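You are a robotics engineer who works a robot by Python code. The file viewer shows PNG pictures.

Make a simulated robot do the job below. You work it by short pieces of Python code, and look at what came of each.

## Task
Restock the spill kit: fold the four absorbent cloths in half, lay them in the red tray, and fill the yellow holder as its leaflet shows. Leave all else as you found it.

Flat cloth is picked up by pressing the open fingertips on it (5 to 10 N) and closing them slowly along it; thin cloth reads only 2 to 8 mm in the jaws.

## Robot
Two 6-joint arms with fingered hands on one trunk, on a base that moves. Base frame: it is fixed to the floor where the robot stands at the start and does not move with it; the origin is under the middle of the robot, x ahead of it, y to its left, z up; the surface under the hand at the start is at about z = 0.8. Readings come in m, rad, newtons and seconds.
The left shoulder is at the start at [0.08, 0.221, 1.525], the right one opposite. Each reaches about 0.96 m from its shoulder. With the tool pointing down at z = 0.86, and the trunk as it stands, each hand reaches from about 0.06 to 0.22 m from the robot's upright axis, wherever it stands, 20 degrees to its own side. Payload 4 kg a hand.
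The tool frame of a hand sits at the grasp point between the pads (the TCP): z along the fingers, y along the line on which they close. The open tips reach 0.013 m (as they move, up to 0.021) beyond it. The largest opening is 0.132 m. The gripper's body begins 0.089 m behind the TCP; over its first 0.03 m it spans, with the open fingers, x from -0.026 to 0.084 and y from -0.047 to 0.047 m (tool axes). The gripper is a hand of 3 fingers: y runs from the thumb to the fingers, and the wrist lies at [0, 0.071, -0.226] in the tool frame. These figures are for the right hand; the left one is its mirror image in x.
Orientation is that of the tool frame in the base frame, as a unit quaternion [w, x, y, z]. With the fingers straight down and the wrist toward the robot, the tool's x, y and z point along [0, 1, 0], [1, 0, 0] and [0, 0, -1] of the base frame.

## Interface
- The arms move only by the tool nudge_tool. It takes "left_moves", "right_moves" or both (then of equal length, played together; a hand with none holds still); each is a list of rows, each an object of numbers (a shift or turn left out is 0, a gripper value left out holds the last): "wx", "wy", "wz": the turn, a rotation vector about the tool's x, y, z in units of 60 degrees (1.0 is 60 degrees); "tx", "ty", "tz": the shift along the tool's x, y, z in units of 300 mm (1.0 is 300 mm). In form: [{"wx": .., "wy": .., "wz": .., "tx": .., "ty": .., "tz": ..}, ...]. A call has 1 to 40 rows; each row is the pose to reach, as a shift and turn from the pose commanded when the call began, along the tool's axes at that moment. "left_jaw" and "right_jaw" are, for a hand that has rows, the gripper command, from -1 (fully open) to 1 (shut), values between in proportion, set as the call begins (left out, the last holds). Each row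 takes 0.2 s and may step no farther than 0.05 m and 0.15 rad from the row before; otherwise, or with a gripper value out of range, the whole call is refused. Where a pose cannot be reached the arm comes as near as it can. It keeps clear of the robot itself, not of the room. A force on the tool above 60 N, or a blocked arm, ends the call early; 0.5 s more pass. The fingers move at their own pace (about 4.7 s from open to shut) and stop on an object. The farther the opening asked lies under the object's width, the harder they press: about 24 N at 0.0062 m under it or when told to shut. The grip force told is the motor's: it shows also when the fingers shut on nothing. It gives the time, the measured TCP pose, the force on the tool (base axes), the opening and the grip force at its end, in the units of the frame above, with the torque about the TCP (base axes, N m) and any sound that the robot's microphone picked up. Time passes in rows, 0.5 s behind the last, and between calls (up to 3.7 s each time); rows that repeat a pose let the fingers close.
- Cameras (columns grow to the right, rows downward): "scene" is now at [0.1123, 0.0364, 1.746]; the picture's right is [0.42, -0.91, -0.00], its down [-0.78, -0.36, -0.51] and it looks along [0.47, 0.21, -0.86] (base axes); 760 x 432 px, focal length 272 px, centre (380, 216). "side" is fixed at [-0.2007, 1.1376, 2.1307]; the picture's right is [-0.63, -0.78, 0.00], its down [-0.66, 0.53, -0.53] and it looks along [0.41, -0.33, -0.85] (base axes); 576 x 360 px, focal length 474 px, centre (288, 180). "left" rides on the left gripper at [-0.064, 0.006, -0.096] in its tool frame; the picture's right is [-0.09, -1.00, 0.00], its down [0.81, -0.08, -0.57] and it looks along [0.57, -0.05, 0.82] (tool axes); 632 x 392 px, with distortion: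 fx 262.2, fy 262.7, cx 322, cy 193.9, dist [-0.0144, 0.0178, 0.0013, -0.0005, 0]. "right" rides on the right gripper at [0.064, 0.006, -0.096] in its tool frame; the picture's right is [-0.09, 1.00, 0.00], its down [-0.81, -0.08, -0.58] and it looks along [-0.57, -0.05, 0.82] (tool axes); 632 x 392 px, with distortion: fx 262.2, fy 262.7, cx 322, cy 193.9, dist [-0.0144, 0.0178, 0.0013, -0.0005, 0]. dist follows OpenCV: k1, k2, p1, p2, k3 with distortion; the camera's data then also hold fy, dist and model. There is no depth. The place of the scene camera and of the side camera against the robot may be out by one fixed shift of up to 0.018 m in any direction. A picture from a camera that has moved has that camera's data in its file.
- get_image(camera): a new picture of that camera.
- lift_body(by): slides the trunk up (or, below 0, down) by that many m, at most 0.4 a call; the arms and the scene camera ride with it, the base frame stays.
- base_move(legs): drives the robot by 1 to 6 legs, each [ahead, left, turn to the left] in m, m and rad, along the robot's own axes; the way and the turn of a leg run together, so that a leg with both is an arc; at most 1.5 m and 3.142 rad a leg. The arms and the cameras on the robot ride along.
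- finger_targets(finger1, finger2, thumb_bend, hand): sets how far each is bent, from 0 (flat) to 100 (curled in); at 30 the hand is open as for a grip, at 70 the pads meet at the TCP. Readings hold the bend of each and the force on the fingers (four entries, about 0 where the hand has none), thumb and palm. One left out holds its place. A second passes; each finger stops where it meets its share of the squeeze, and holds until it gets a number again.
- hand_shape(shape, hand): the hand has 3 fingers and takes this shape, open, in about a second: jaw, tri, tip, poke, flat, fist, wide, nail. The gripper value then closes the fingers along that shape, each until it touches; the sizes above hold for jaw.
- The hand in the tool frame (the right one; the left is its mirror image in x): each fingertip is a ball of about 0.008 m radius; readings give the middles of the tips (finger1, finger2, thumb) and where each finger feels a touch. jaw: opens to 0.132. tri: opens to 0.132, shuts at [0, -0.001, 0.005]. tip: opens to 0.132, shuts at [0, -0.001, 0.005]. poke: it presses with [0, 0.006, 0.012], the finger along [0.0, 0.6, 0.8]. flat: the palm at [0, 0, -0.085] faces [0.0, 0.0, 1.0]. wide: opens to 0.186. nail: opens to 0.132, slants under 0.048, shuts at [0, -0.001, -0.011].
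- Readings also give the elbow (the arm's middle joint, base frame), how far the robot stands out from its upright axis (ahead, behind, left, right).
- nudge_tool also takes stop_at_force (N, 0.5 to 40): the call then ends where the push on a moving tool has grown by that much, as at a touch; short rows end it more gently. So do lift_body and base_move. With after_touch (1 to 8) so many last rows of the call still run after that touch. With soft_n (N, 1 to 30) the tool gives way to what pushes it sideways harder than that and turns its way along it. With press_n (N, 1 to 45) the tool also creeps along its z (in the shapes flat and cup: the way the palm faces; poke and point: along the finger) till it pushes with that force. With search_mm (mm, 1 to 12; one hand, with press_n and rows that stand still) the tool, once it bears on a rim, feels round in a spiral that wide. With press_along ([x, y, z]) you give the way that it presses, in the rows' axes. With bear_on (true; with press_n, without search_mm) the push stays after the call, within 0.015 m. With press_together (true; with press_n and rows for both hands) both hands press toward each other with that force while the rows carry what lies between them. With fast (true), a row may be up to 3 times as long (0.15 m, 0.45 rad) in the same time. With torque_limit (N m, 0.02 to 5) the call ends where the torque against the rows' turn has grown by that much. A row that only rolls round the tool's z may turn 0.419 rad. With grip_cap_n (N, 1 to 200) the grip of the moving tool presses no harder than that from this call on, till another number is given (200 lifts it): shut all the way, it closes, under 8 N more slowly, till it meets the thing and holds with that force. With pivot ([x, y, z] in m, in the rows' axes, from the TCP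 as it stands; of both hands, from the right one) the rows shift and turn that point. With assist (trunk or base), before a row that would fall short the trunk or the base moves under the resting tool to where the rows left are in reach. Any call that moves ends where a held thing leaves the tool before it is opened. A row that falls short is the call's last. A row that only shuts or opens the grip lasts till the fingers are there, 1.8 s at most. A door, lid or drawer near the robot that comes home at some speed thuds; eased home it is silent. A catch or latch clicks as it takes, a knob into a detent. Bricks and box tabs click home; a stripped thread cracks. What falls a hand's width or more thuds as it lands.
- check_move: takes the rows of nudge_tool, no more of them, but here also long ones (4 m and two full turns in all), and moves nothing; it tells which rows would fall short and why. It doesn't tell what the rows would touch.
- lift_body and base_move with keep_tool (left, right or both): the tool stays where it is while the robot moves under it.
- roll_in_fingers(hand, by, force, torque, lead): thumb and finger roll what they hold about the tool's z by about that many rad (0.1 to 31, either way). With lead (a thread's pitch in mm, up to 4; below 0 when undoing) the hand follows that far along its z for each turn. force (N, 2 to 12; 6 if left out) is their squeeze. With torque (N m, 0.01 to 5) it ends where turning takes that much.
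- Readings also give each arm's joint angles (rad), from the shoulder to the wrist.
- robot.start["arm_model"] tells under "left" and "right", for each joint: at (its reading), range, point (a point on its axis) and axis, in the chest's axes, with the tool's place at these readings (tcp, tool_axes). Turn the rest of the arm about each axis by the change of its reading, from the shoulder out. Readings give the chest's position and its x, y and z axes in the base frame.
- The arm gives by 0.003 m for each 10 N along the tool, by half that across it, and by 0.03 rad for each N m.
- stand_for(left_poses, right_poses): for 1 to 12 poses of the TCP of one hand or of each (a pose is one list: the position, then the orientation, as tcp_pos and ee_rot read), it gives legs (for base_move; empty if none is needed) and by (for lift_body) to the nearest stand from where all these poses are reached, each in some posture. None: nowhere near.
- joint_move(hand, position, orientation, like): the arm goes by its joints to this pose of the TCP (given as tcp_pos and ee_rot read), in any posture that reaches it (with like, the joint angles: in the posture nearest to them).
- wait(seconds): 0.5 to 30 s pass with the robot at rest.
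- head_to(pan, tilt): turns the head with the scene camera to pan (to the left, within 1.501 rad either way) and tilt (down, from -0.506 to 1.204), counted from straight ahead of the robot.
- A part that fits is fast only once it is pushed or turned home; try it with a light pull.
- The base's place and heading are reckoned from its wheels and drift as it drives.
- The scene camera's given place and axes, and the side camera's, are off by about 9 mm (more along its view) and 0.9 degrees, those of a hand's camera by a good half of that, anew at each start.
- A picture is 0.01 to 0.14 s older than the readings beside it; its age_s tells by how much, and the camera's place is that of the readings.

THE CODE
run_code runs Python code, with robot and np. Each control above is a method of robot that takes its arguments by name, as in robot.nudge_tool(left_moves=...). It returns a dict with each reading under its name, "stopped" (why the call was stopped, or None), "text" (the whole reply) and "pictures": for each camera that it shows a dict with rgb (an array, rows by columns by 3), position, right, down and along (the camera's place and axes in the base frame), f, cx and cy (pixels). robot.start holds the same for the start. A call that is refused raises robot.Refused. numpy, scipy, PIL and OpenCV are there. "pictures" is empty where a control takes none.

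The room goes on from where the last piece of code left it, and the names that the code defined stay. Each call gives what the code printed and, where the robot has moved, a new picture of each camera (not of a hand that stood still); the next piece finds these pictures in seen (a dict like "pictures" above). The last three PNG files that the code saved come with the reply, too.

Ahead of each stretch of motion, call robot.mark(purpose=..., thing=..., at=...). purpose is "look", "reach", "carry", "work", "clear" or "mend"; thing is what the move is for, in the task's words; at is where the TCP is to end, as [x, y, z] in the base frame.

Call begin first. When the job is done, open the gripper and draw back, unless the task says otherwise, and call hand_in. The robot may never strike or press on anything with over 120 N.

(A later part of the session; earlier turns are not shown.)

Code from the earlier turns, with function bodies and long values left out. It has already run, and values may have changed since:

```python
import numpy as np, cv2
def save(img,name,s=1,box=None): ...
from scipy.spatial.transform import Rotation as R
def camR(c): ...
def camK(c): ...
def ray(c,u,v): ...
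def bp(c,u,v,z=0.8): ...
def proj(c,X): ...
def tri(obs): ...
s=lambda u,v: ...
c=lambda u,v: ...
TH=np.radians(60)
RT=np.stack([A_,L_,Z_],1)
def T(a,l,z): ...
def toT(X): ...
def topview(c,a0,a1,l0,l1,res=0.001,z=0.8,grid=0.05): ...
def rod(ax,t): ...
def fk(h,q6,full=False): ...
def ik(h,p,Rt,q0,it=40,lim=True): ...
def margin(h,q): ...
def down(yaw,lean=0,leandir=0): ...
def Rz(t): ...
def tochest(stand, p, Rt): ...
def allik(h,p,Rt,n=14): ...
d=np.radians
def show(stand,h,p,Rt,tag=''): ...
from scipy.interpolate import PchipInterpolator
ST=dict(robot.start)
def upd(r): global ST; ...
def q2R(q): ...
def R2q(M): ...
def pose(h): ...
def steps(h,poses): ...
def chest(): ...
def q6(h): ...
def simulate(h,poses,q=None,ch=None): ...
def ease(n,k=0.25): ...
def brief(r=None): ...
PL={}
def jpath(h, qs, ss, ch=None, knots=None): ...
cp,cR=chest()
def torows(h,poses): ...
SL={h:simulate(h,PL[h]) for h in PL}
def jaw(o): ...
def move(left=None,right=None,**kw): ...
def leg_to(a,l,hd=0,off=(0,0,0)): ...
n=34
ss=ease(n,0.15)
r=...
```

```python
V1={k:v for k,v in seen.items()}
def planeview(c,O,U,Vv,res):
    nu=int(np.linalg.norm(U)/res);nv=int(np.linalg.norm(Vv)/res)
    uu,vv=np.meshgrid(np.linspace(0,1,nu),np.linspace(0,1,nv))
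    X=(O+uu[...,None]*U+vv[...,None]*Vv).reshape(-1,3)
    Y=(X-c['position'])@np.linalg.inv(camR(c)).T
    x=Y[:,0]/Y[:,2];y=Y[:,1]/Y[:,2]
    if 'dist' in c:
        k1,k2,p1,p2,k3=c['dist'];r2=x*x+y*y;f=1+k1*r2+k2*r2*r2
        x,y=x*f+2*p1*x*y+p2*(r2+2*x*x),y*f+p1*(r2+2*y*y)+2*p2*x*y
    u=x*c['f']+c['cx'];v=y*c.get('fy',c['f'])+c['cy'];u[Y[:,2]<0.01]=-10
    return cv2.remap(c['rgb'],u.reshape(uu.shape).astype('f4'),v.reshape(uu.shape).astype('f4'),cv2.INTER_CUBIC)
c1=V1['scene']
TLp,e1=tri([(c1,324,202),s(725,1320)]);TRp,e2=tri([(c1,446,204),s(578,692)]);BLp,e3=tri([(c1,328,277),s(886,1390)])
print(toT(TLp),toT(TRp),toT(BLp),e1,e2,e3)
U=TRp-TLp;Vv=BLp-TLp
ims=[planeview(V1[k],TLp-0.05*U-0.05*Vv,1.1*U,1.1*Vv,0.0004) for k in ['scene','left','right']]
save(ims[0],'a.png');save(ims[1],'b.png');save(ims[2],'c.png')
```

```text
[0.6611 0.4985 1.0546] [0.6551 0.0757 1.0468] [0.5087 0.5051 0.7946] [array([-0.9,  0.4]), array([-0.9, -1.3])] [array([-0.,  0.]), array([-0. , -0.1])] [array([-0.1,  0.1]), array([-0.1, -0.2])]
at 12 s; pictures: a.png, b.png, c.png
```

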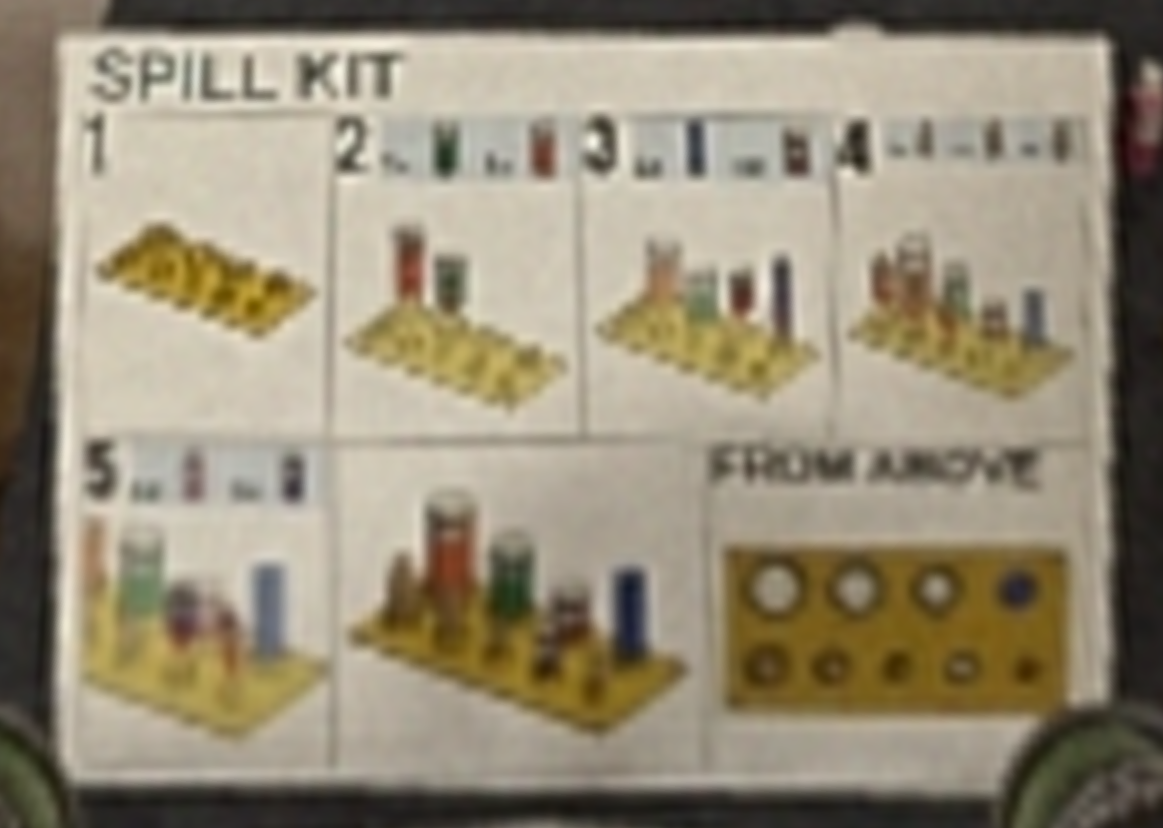

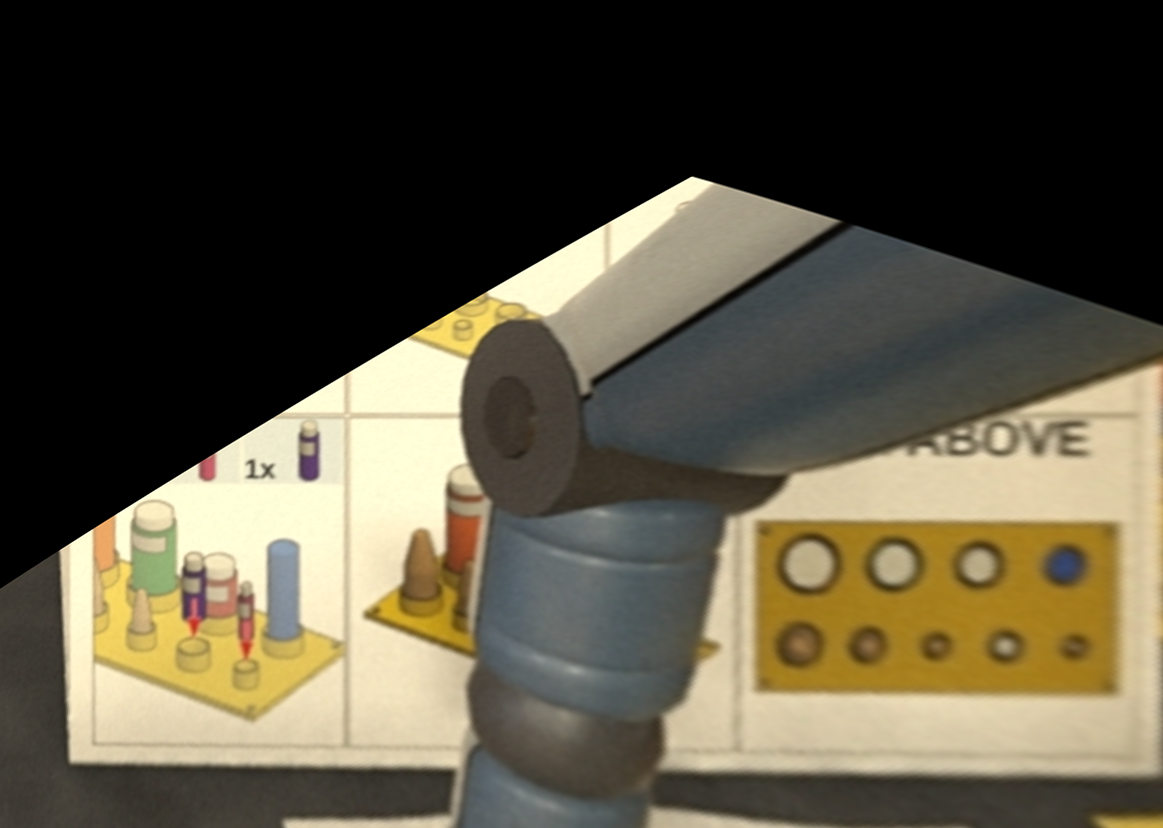

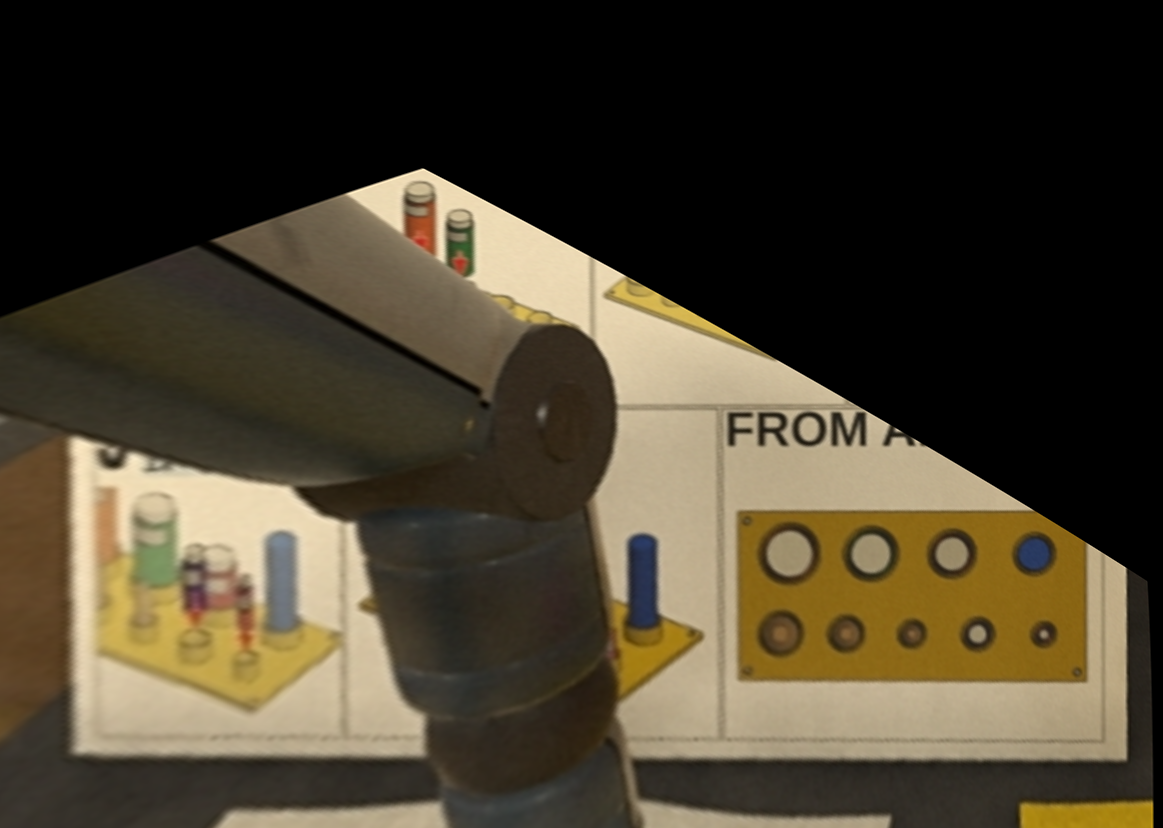

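```python
ims=[topview(V1[k],0.15,0.55,0.08,0.55,res=0.001) for k in ['left','right','scene']]
save(np.hstack(ims),'a.png',1.2)
def refine(c,u,v,w=4):
    g=cv2.cvtColor(c['rgb'],cv2.COLOR_RGB2GRAY)
    p=cv2.cornerSubPix(g,np.array([[[u,v]]],'f4'),(w,w),(-1,-1),(3,40,0.01))[0,0];return float(p[0]),float(p[1])
obs={'nl':[('left',224,96),('right',401,247),('scene',341,365)],'fl':[('left',462,126),('right',234,254),('scene',349,283)],'nr':[('left',239,250),('right',422,89),('scene',420,368)],'fr':[('left',402,263),('right',176,105),('scene',417,283)]}
for k,o in obs.items():
    o=[(V1[n],*refine(V1[n],u,v)) for n,u,v in o]
    X,e=tri(o[:2]);print(k,toT(X),e,[toT(bp(*x)) [:2] for x in o])
```

```text
nl [0.2078 0.4322 0.7991] [array([0.5, 0. ]), array([0.3, 0.1])] [array([0.2075, 0.4324]), array([0.2087, 0.4311]), array([0.2048, 0.4354])]
fl [0.4929 0.4189 0.8   ] [array([1.5, 0.4]), array([ 1. , -0.4])] [array([0.4909, 0.4193]), array([0.4949, 0.4198]), array([0.4809, 0.422 ])]
nr [0.1993 0.177  0.7962] [array([ 1.3, -0.2]), array([2., 0.])] [array([0.1985, 0.1806]), array([0.2029, 0.1758]), array([0.1967, 0.1854])]
fr [0.4849 0.1653 0.7983] [array([1.3, 0.6]), array([ 2.1, -0.4])] [array([0.4813, 0.1686]), array([0.4866, 0.1651]), array([0.4777, 0.1666])]
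at 12 s; pictures: a.png
```

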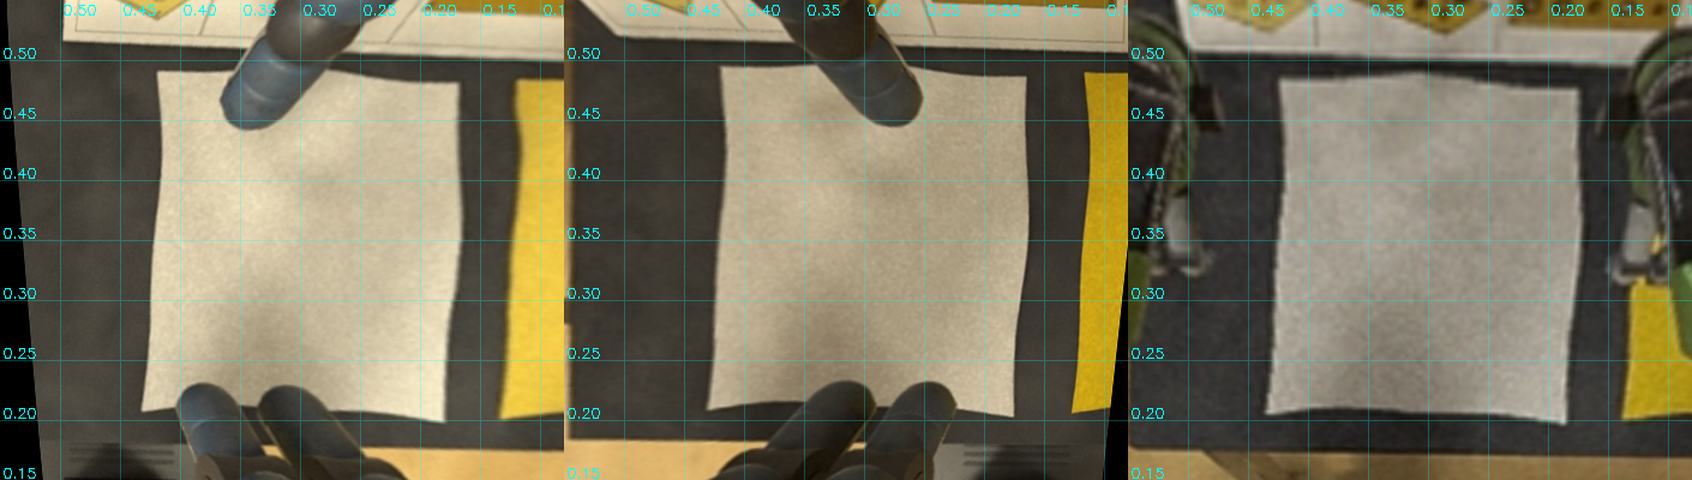

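```python
def TP(p,M): return RT@np.array(p,float),RT@M
def path(h,way,n,k=0.25,knots=None):
    # way: list of (p,M) in the base frame; smooth curve from the present pose
    pp=[pose(h)]+list(way);ps=np.array([x[0] for x in pp]);R0=pp[0][1]
    ws=np.array([R.from_matrix(R0.T@x[1]).as_rotvec() for x in pp])
    if knots is None:
        dd=np.maximum(np.linalg.norm(np.diff(ps,axis=0),axis=1),0.15*np.linalg.norm(np.diff(ws,axis=0),axis=1))+1e-4
        knots=np.r_[0,np.cumsum(dd)]/dd.sum()
    f=PchipInterpolator(knots,np.c_[ps,ws])
    return [(v[:3],R0@R.from_rotvec(v[3:]).as_matrix()) for v in f(ease(n,k))]
HS=0.072
def pair(a,l,z,rot=0,lean=0,hs=None):
    hs=hs or HS;o=Rz(rot)@np.array([0,hs,0]);M=down(np.pi+rot,lean,rot)
    return {'left':TP(np.array([a,l,z])+o,M),'right':TP(np.array([a,l,z])-o,M)}
def both(ways,n,k=0.25,knots=None): return {h:path(h,[w[h] for w in ways],n,k,knots) for h in ('left','right')}
def report(pl):
    for h in pl:
        so=simulate(h,pl[h]);print(h,'steps',np.round(steps(h,pl[h]),3),'err',round(max(x[1] for x in so),4),'margin',np.min([margin(h,x[0]) for x in so],0).round(2),'elbow z',round(min(x[2][2][2] for x in so),3),'q5',round(max(x[0][4] for x in so),2))
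Z0=dict(tx=0.)
ca,cl,cr=0.348,0.297,d(-1.9)
robot.mark(purpose='reach',thing='white absorbent cloth',at=T(ca,cl,0.813).tolist())
r=upd(robot.lift_body(by=-0.13));brief()
pl=both([pair(ca,cl,0.845,cr,hs=HS+0.006),pair(ca,cl,0.821,cr)],8);report(pl)
r=move(**pl);brief()
r=upd(robot.nudge_tool(left_moves=[Z0]*6,right_moves=[Z0]*6,press_n=7));print(r['text'])
```

```text
t 14.5 stopped None base [-0.3115, 0.0862, 1.03] chest z 1.3952
  left T [0.3184 0.4561 0.8814] F [0.2, 1.3, 3.6] open 0.069 grip 0.0 q [-0.283 -0.305  2.225 -0.19  -1.248 -2.861]
  right T [0.3138 0.1557 0.8818] F [-0.1, -0.3, -0.1] open 0.0704 grip 0.1 q [-0.272 -0.311  2.231 -0.182 -1.241 -2.871]
left steps [0.022 0.005] err 0.0001 margin [1.37 0.87 0.37 2.53 0.74 0.16] elbow z 1.019 q5 -1.14
right steps [0.018 0.005] err 0.0001 margin [1.4  0.87 0.36 2.53 0.75 0.16] elbow z 1.019 q5 -1.14
t 16.6 stopped None base [-0.3115, 0.0862, 1.03] chest z 1.3954
  left T [0.3503 0.3691 0.8203] F [0.9, 0.4, 3.1] open 0.069 grip 0.1 q [-0.515 -0.159  1.92  -0.347 -1.147 -2.602]
  right T [0.3451 0.2252 0.8203] F [0.1, -0.1, 0.1] open 0.0704 grip 0.0 q [-0.469 -0.187  1.944 -0.337 -1.143 -2.611]
t: 18.1
left_tcp_pos: [-0.1449, 0.4877, 0.8158]
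left_ee_rot: [-0.001, 0.962, -0.274, -0.001]
left_ft_force: [0.3, 0.5, 2.5]
left_mean force: [0.56, 0.69, 3.23]
left_ft_torque: [-0.16, 0.07, 0.0]
left_opening: 0.069
left_gripper_force: 0.0
left_shape: jaw
left_bend: [49.0, 49.0, 49.0]
left_finger forces: [0.1, 0.1, 0.0, 0.0, 0.0, 0.0]
left_fingertips: [[-0.0122, 0.043, 0.0044], [0.0125, 0.0429, 0.0049], [-0.0005, -0.0442, 0.0042]]
left_joint angles: [-0.513, -0.161, 0.0, 1.906, -0.349, -1.134, -2.597]
left_elbow: [-0.48, 0.256, 1.019]
right_tcp_pos: [-0.0225, 0.4118, 0.8149]
right_ee_rot: [0.001, 0.962, -0.274, -0.001]
right_ft_force: [-1.4, -1.0, 6.9]
right_mean force: [0.28, -0.46, 4.48]
right_ft_torque: [-0.02, 0.04, -0.01]
right_opening: 0.0702
right_gripper_force: 0.1
right_shape: jaw
right_bend: [49.0, 49.0, 49.0]
right_finger forces: [0.1, 0.0, 0.0, 0.0, 0.0, 0.0]
right_fingertips: [[0.0119, 0.0436, 0.005], [-0.0125, 0.043, 0.0047], [0.0001, -0.0446, 0.0039]]
right_joint angles: [-0.466, -0.185, 0.0, 1.929, -0.335, -1.129, -2.609]
right_elbow: [-0.084, 0.009, 1.02]
left joints allow a turn about the tool's z of: [0.175, -1.396]
right joints allow a turn about the tool's z of: [1.396, -0.175]
trunk travel left (down, up): [-0.647, 0.193]
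robot x, y, heading: [-0.3115, 0.0862, 1.03]
stands out: [0.51, 0.29, 0.32, 0.32]
chest position: [-0.3119, 0.0859, 1.3953]
chest axes: [[0.5125, 0.8587, -0.0008], [-0.8587, 0.5125, -0.0002], [0.0003, 0.0008, 1.0]]
head pan, tilt: [0.002, 0.901]
at 18 s; pictures: scene, right, left, side
```

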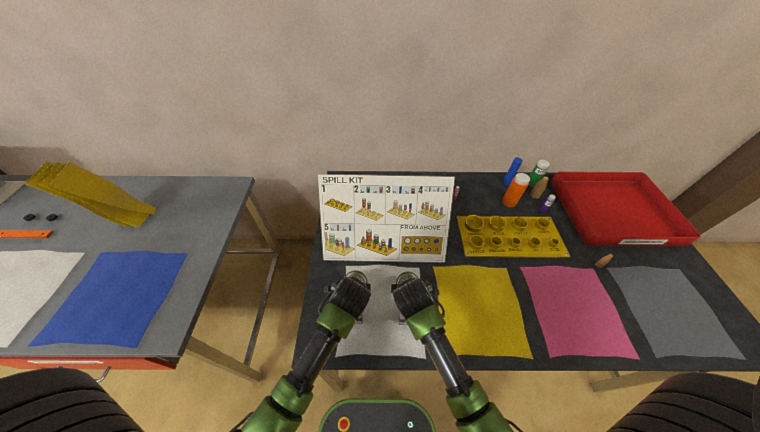

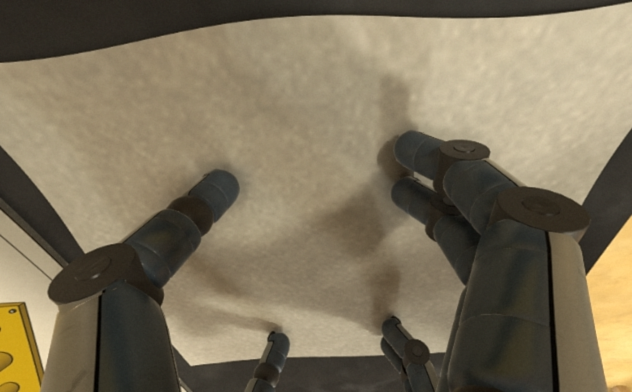

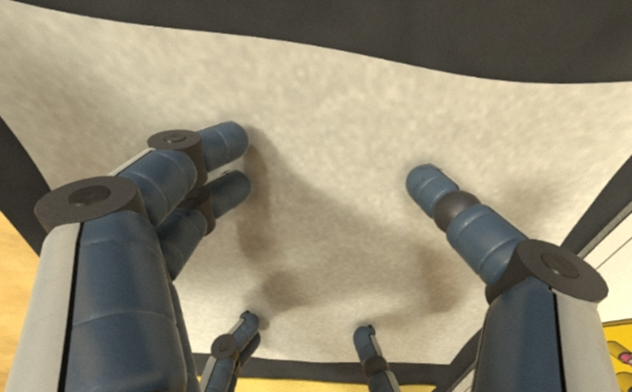

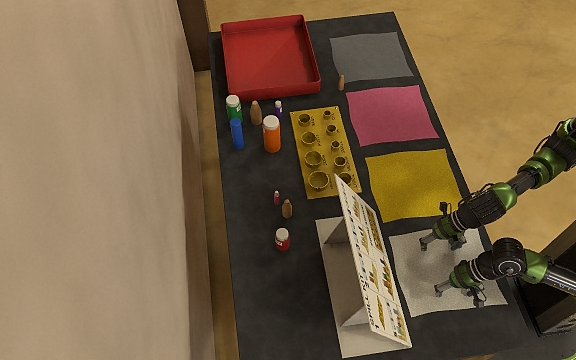

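```python
V2={k:v for k,v in seen.items()}
robot.mark(purpose='work',thing='white absorbent cloth: pinch its midline to fold it',at=T(ca,cl,0.813).tolist())
r=upd(robot.nudge_tool(left_moves=[Z0]*5,right_moves=[Z0]*5,press_n=9));brief();print(r['left_ft_torque'],r['right_ft_torque'])
if r['left_ft_force'][2]>7:
    r=upd(robot.nudge_tool(left_moves=[Z0]*14,right_moves=[Z0]*14,press_n=9,left_jaw=1,right_jaw=1));print(r['text'])
```

```text
t 19.5 stopped None base [-0.3115, 0.0862, 1.03] chest z 1.3954
  left T [0.3495 0.3692 0.8147] F [-0.1, 1.6, 9.6] open 0.0688 grip 0.1 q [-0.511 -0.157  1.901 -0.344 -1.134 -2.601]
  right T [0.3452 0.2255 0.8151] F [0.5, -1.1, 8.9] open 0.0702 grip 0.2 q [-0.466 -0.182  1.925 -0.333 -1.133 -2.611]
[-0.39, 0.24, -0.04] [-0.16, 0.11, 0.0]
t: 25.1
left_tcp_pos: [-0.1445, 0.4872, 0.8138]
left_ee_rot: [-0.002, 0.962, -0.273, -0.001]
left_ft_force: [1.2, -0.4, 8.8]
left_mean force: [1.35, 0.12, 9.55]
left_ft_torque: [-0.4, 0.21, 0.02]
left_opening: 0.0086
left_gripper_force: 24.4
left_shape: jaw
left_bend: [65.0, 66.0, 76.0]
left_finger forces: [0.0, 0.0, 0.0, 0.1, 0.0, 0.0]
left_fingertips: [[-0.0113, 0.0168, 0.0044], [0.0125, 0.0157, 0.0042], [0.0003, 0.0049, -0.0028]]
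left_joint angles: [-0.513, -0.159, 0.0, 1.899, -0.349, -1.127, -2.594]
left_elbow: [-0.48, 0.256, 1.019]
right_tcp_pos: [-0.023, 0.4114, 0.8139]
right_ee_rot: [0.0, 0.962, -0.274, -0.001]
right_ft_force: [-0.1, -1.1, 7.9]
right_mean force: [-0.74, -1.93, 9.5]
right_ft_torque: [-0.04, 0.11, 0.01]
right_opening: 0.0112
right_gripper_force: 24.1
right_shape: jaw
right_bend: [69.0, 69.0, 80.0]
right_finger forces: [0.0, 0.0, 0.0, 0.0, 0.0, 0.0]
right_fingertips: [[0.0121, 0.0105, 0.0031], [-0.0115, 0.0103, 0.0043], [-0.0004, -0.003, -0.0008]]
right_joint angles: [-0.469, -0.187, 0.0, 1.925, -0.34, -1.122, -2.604]
right_elbow: [-0.084, 0.008, 1.02]
left joints allow a turn about the tool's z of: [0.175, -1.396]
right joints allow a turn about the tool's z of: [1.396, -0.175]
trunk travel left (down, up): [-0.647, 0.193]
robot x, y, heading: [-0.3115, 0.0862, 1.03]
stands out: [0.48, 0.29, 0.32, 0.32]
chest position: [-0.312, 0.0848, 1.3954]
chest axes: [[0.5125, 0.8587, -0.0001], [-0.8587, 0.5125, 0.0002], [0.0002, 0.0, 1.0]]
head pan, tilt: [0.002, 0.901]
at 25 s; pictures: scene, right, left, side
```

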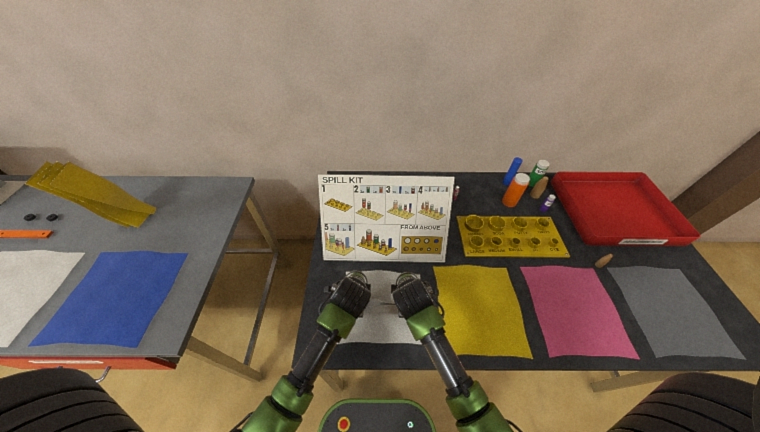

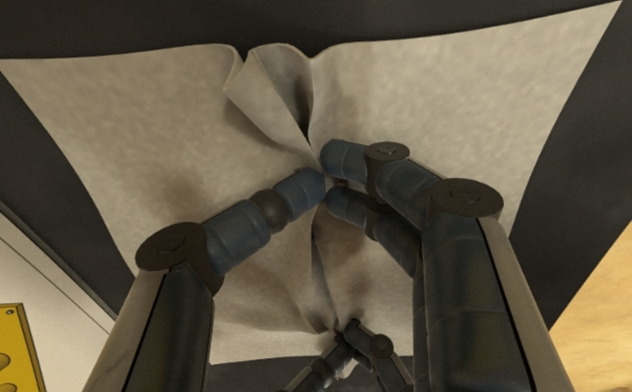

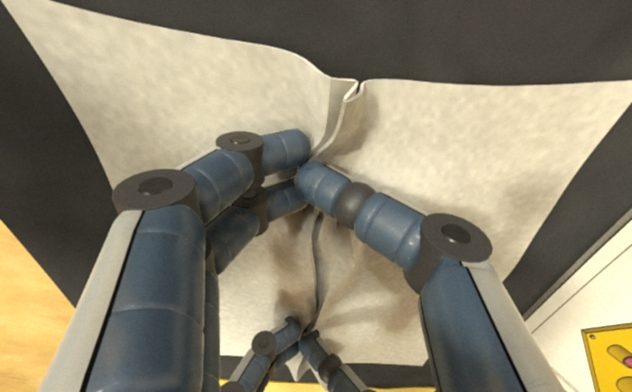

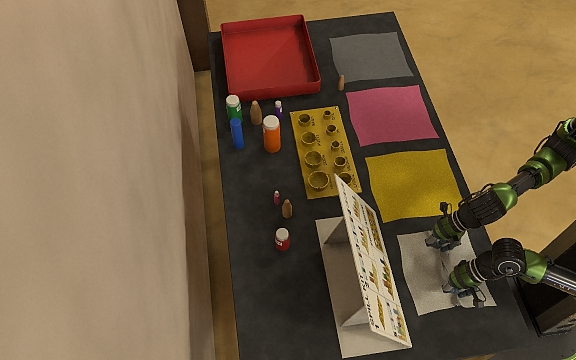

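```python
V3={k:v for k,v in seen.items()}
ims=[topview(V3[k],0.15,0.55,0.08,0.55,res=0.001,z=0.802) for k in ['left','right','side']]
ims2=[topview(V2[k],0.15,0.55,0.08,0.55,res=0.001,z=0.802) for k in ['left','right','side']]
save(np.vstack([np.hstack(ims2),np.hstack(ims)]),'a.png',1.2)
save(V3['right']['rgb'],'b.png',4,(180,20,460,390))
save(V3['left']['rgb'],'c.png',4,(180,20,460,390))
```

```text
at 25 s; pictures: a.png, b.png, c.png
```

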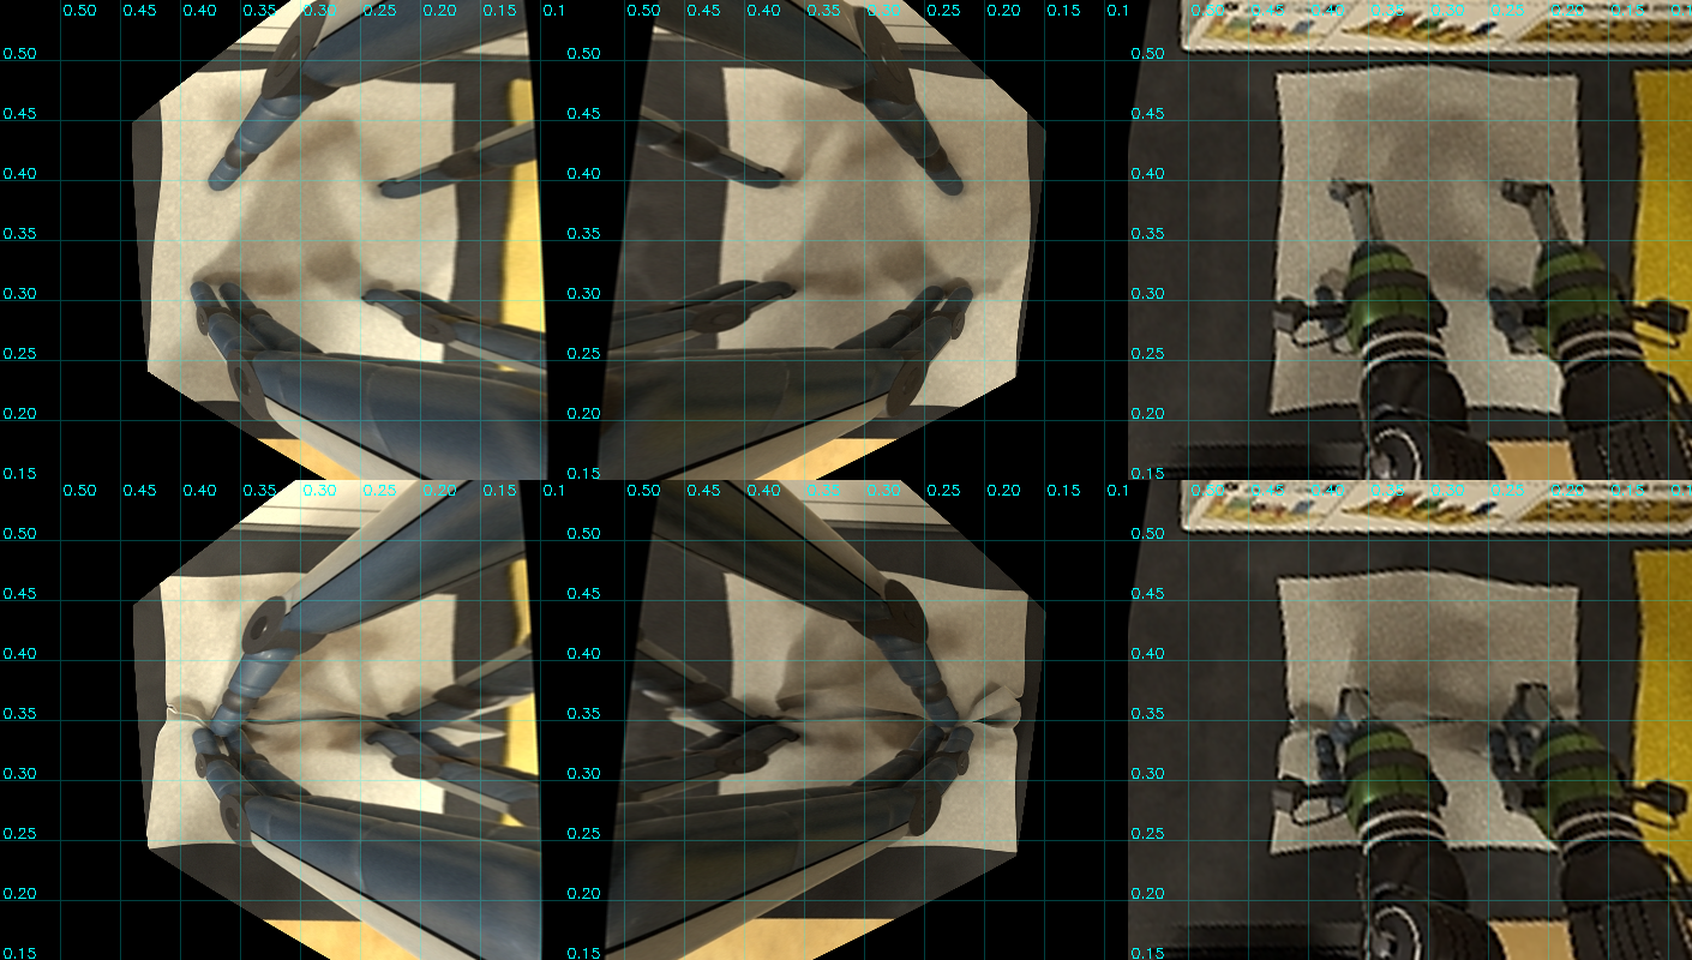

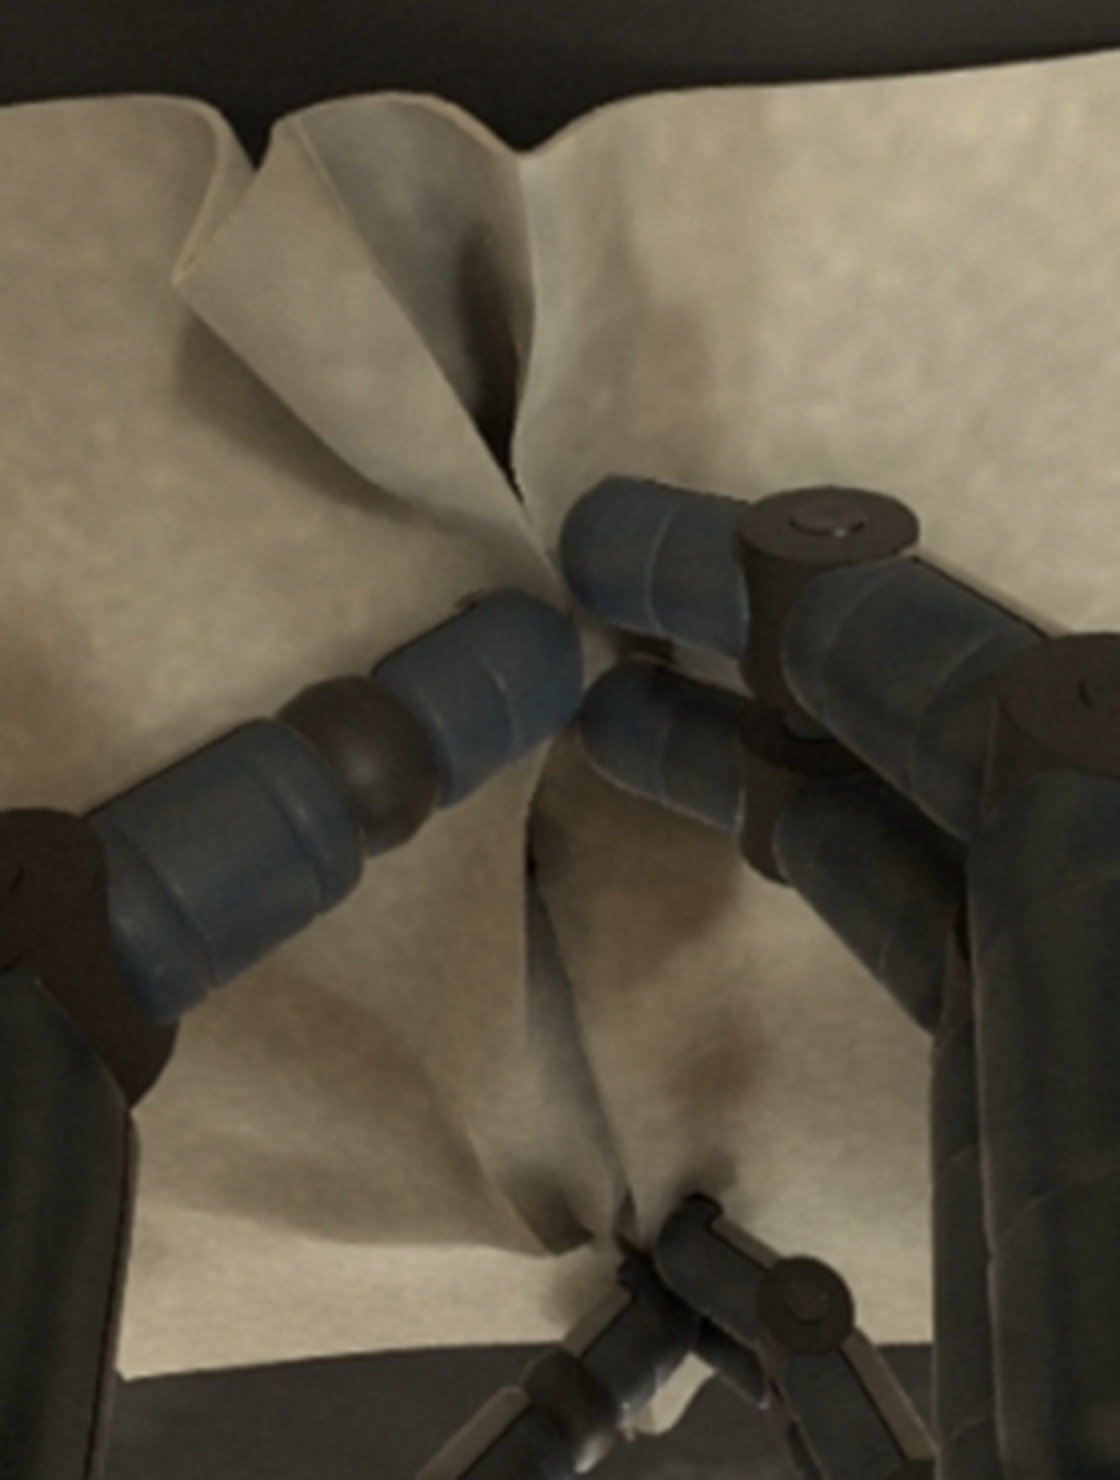

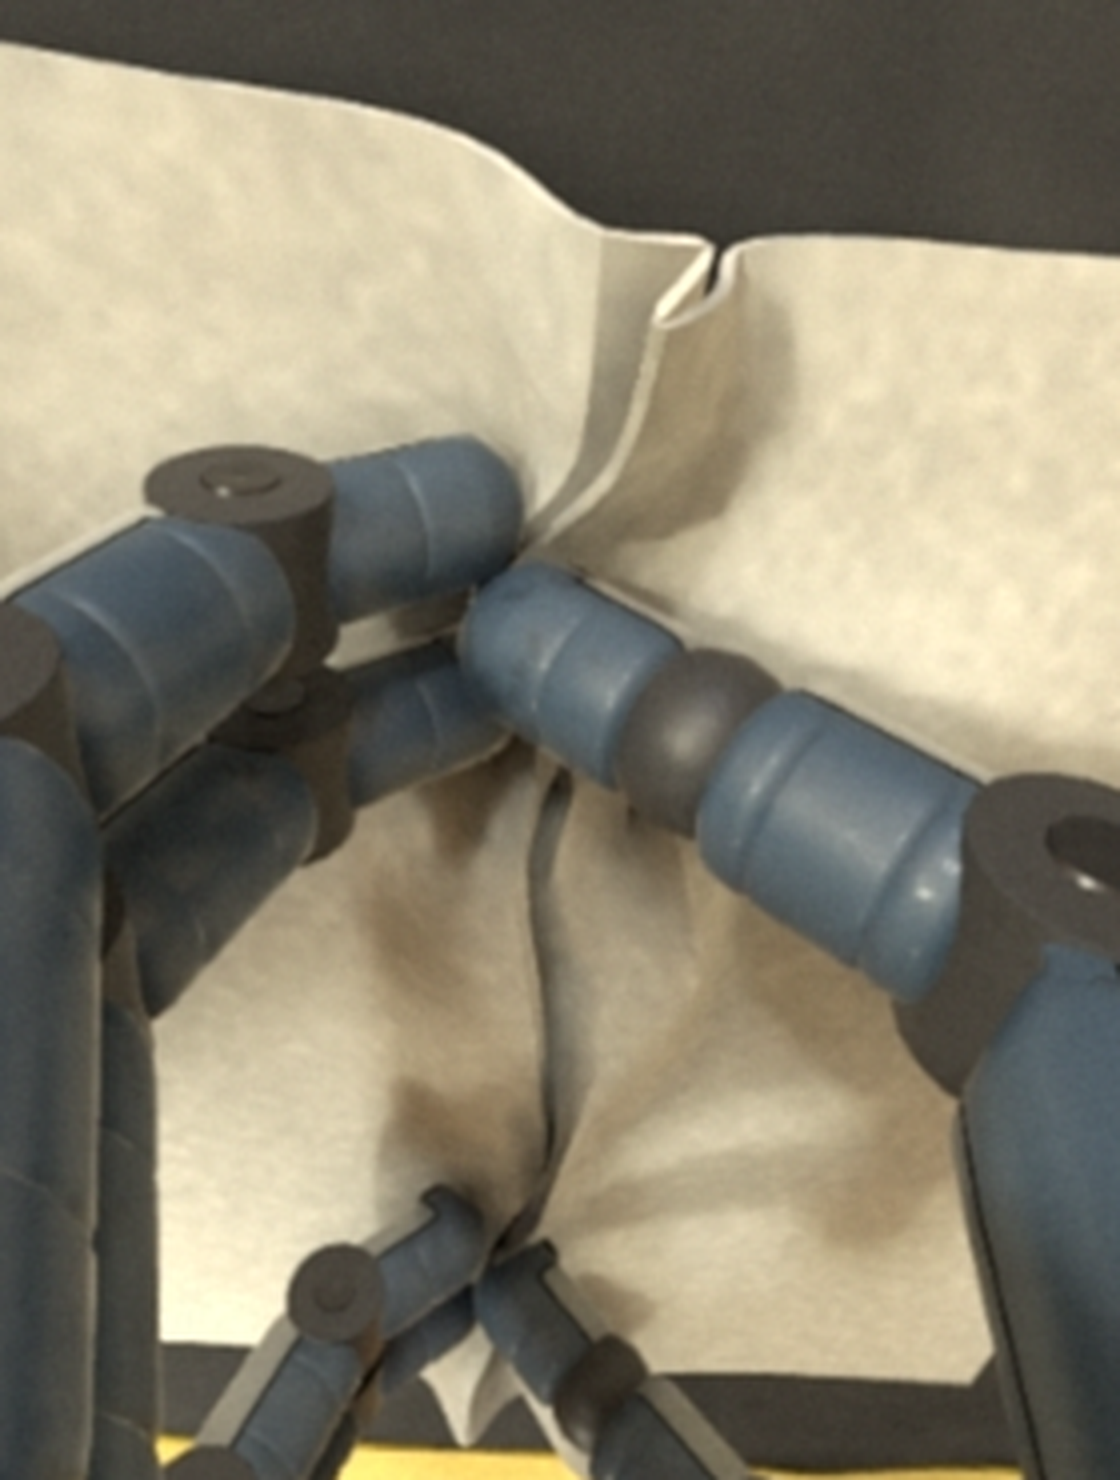

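```python
pl=both([pair(ca,cl,0.88,cr),pair(ca+0.01,cl,0.99,cr)],14,k=0.35);report(pl)
robot.mark(purpose='work',thing='white absorbent cloth: lift it by the midline so it folds in half',at=T(ca+0.01,cl,0.99).tolist())
r=move(**pl);brief();print(r['left_fingertips'],r['right_fingertips'])
```

```text
left steps [0.017 0.002] err 0.0001 margin [1.36 1.   0.32 2.52 0.38 0.21] elbow z 1.019 q5 -1.13
right steps [0.017 0.001] err 0.0001 margin [1.4  0.98 0.3  2.53 0.37 0.21] elbow z 1.019 q5 -1.13
t 26.5 stopped stopped in row 5 (right hand): the held thing left the tool; the commanded pose is now the measured one base [-0.3115, 0.0862, 1.03] chest z 1.3953
  left T [0.3502 0.3694 0.8607] F [1.4, 0.2, 2.1] open 0.0038 grip 23.6 q [-0.506 -0.143  2.025 -0.318 -1.262 -2.651]
  right T [0.3455 0.2241 0.8598] F [-0.1, -0.3, 0.4] open 0.0 grip 10.3 q [-0.466 -0.173  2.049 -0.321 -1.251 -2.655]
[[-0.0117, 0.0148, 0.0049], [0.0122, 0.0117, 0.0032], [0.0005, 0.0075, -0.0028]] [[0.012, 0.0063, 0.0047], [-0.0117, 0.0075, 0.005], [-0.0006, -0.0056, 0.003]]
at 27 s; pictures: scene, right, left, side
```

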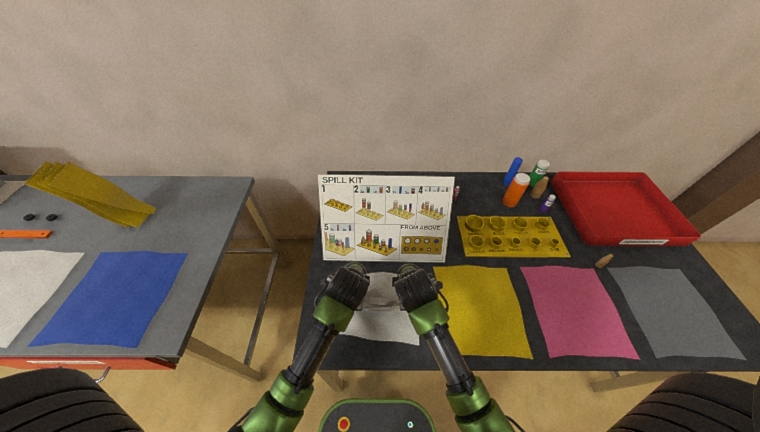

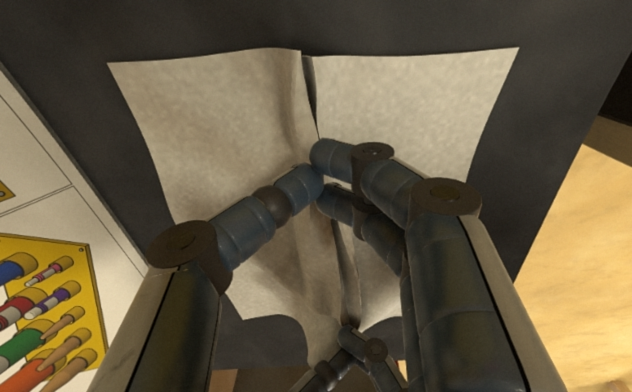

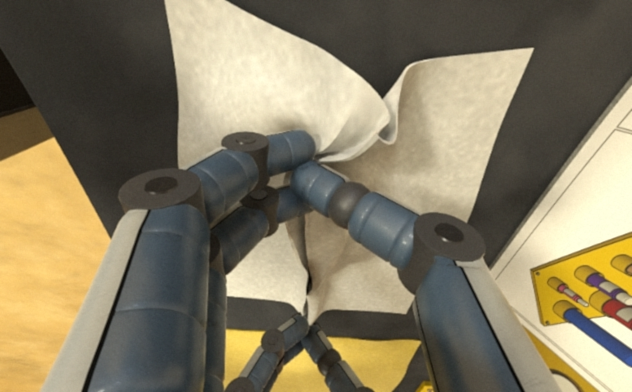

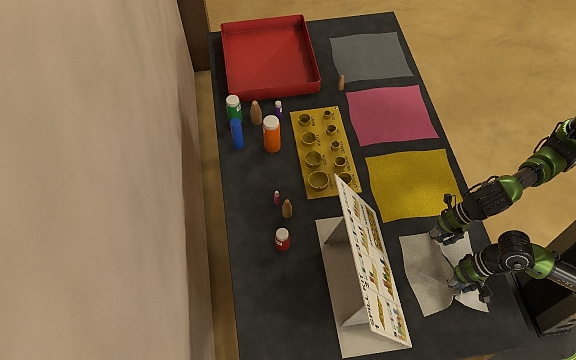

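```python
V4={k:v for k,v in seen.items()}
ims=[topview(V4[k],0.15,0.55,0.08,0.55,res=0.001,z=0.802) for k in ['left','right','side','scene']]
save(np.vstack([np.hstack(ims[:2]),np.hstack(ims[2:])]),'a.png',1.5)
save(V4['right']['rgb'],'b.png',4,(180,20,460,390))
save(V4['left']['rgb'],'c.png',4,(180,20,460,390))
```

```text
at 27 s; pictures: a.png, b.png, c.png
```

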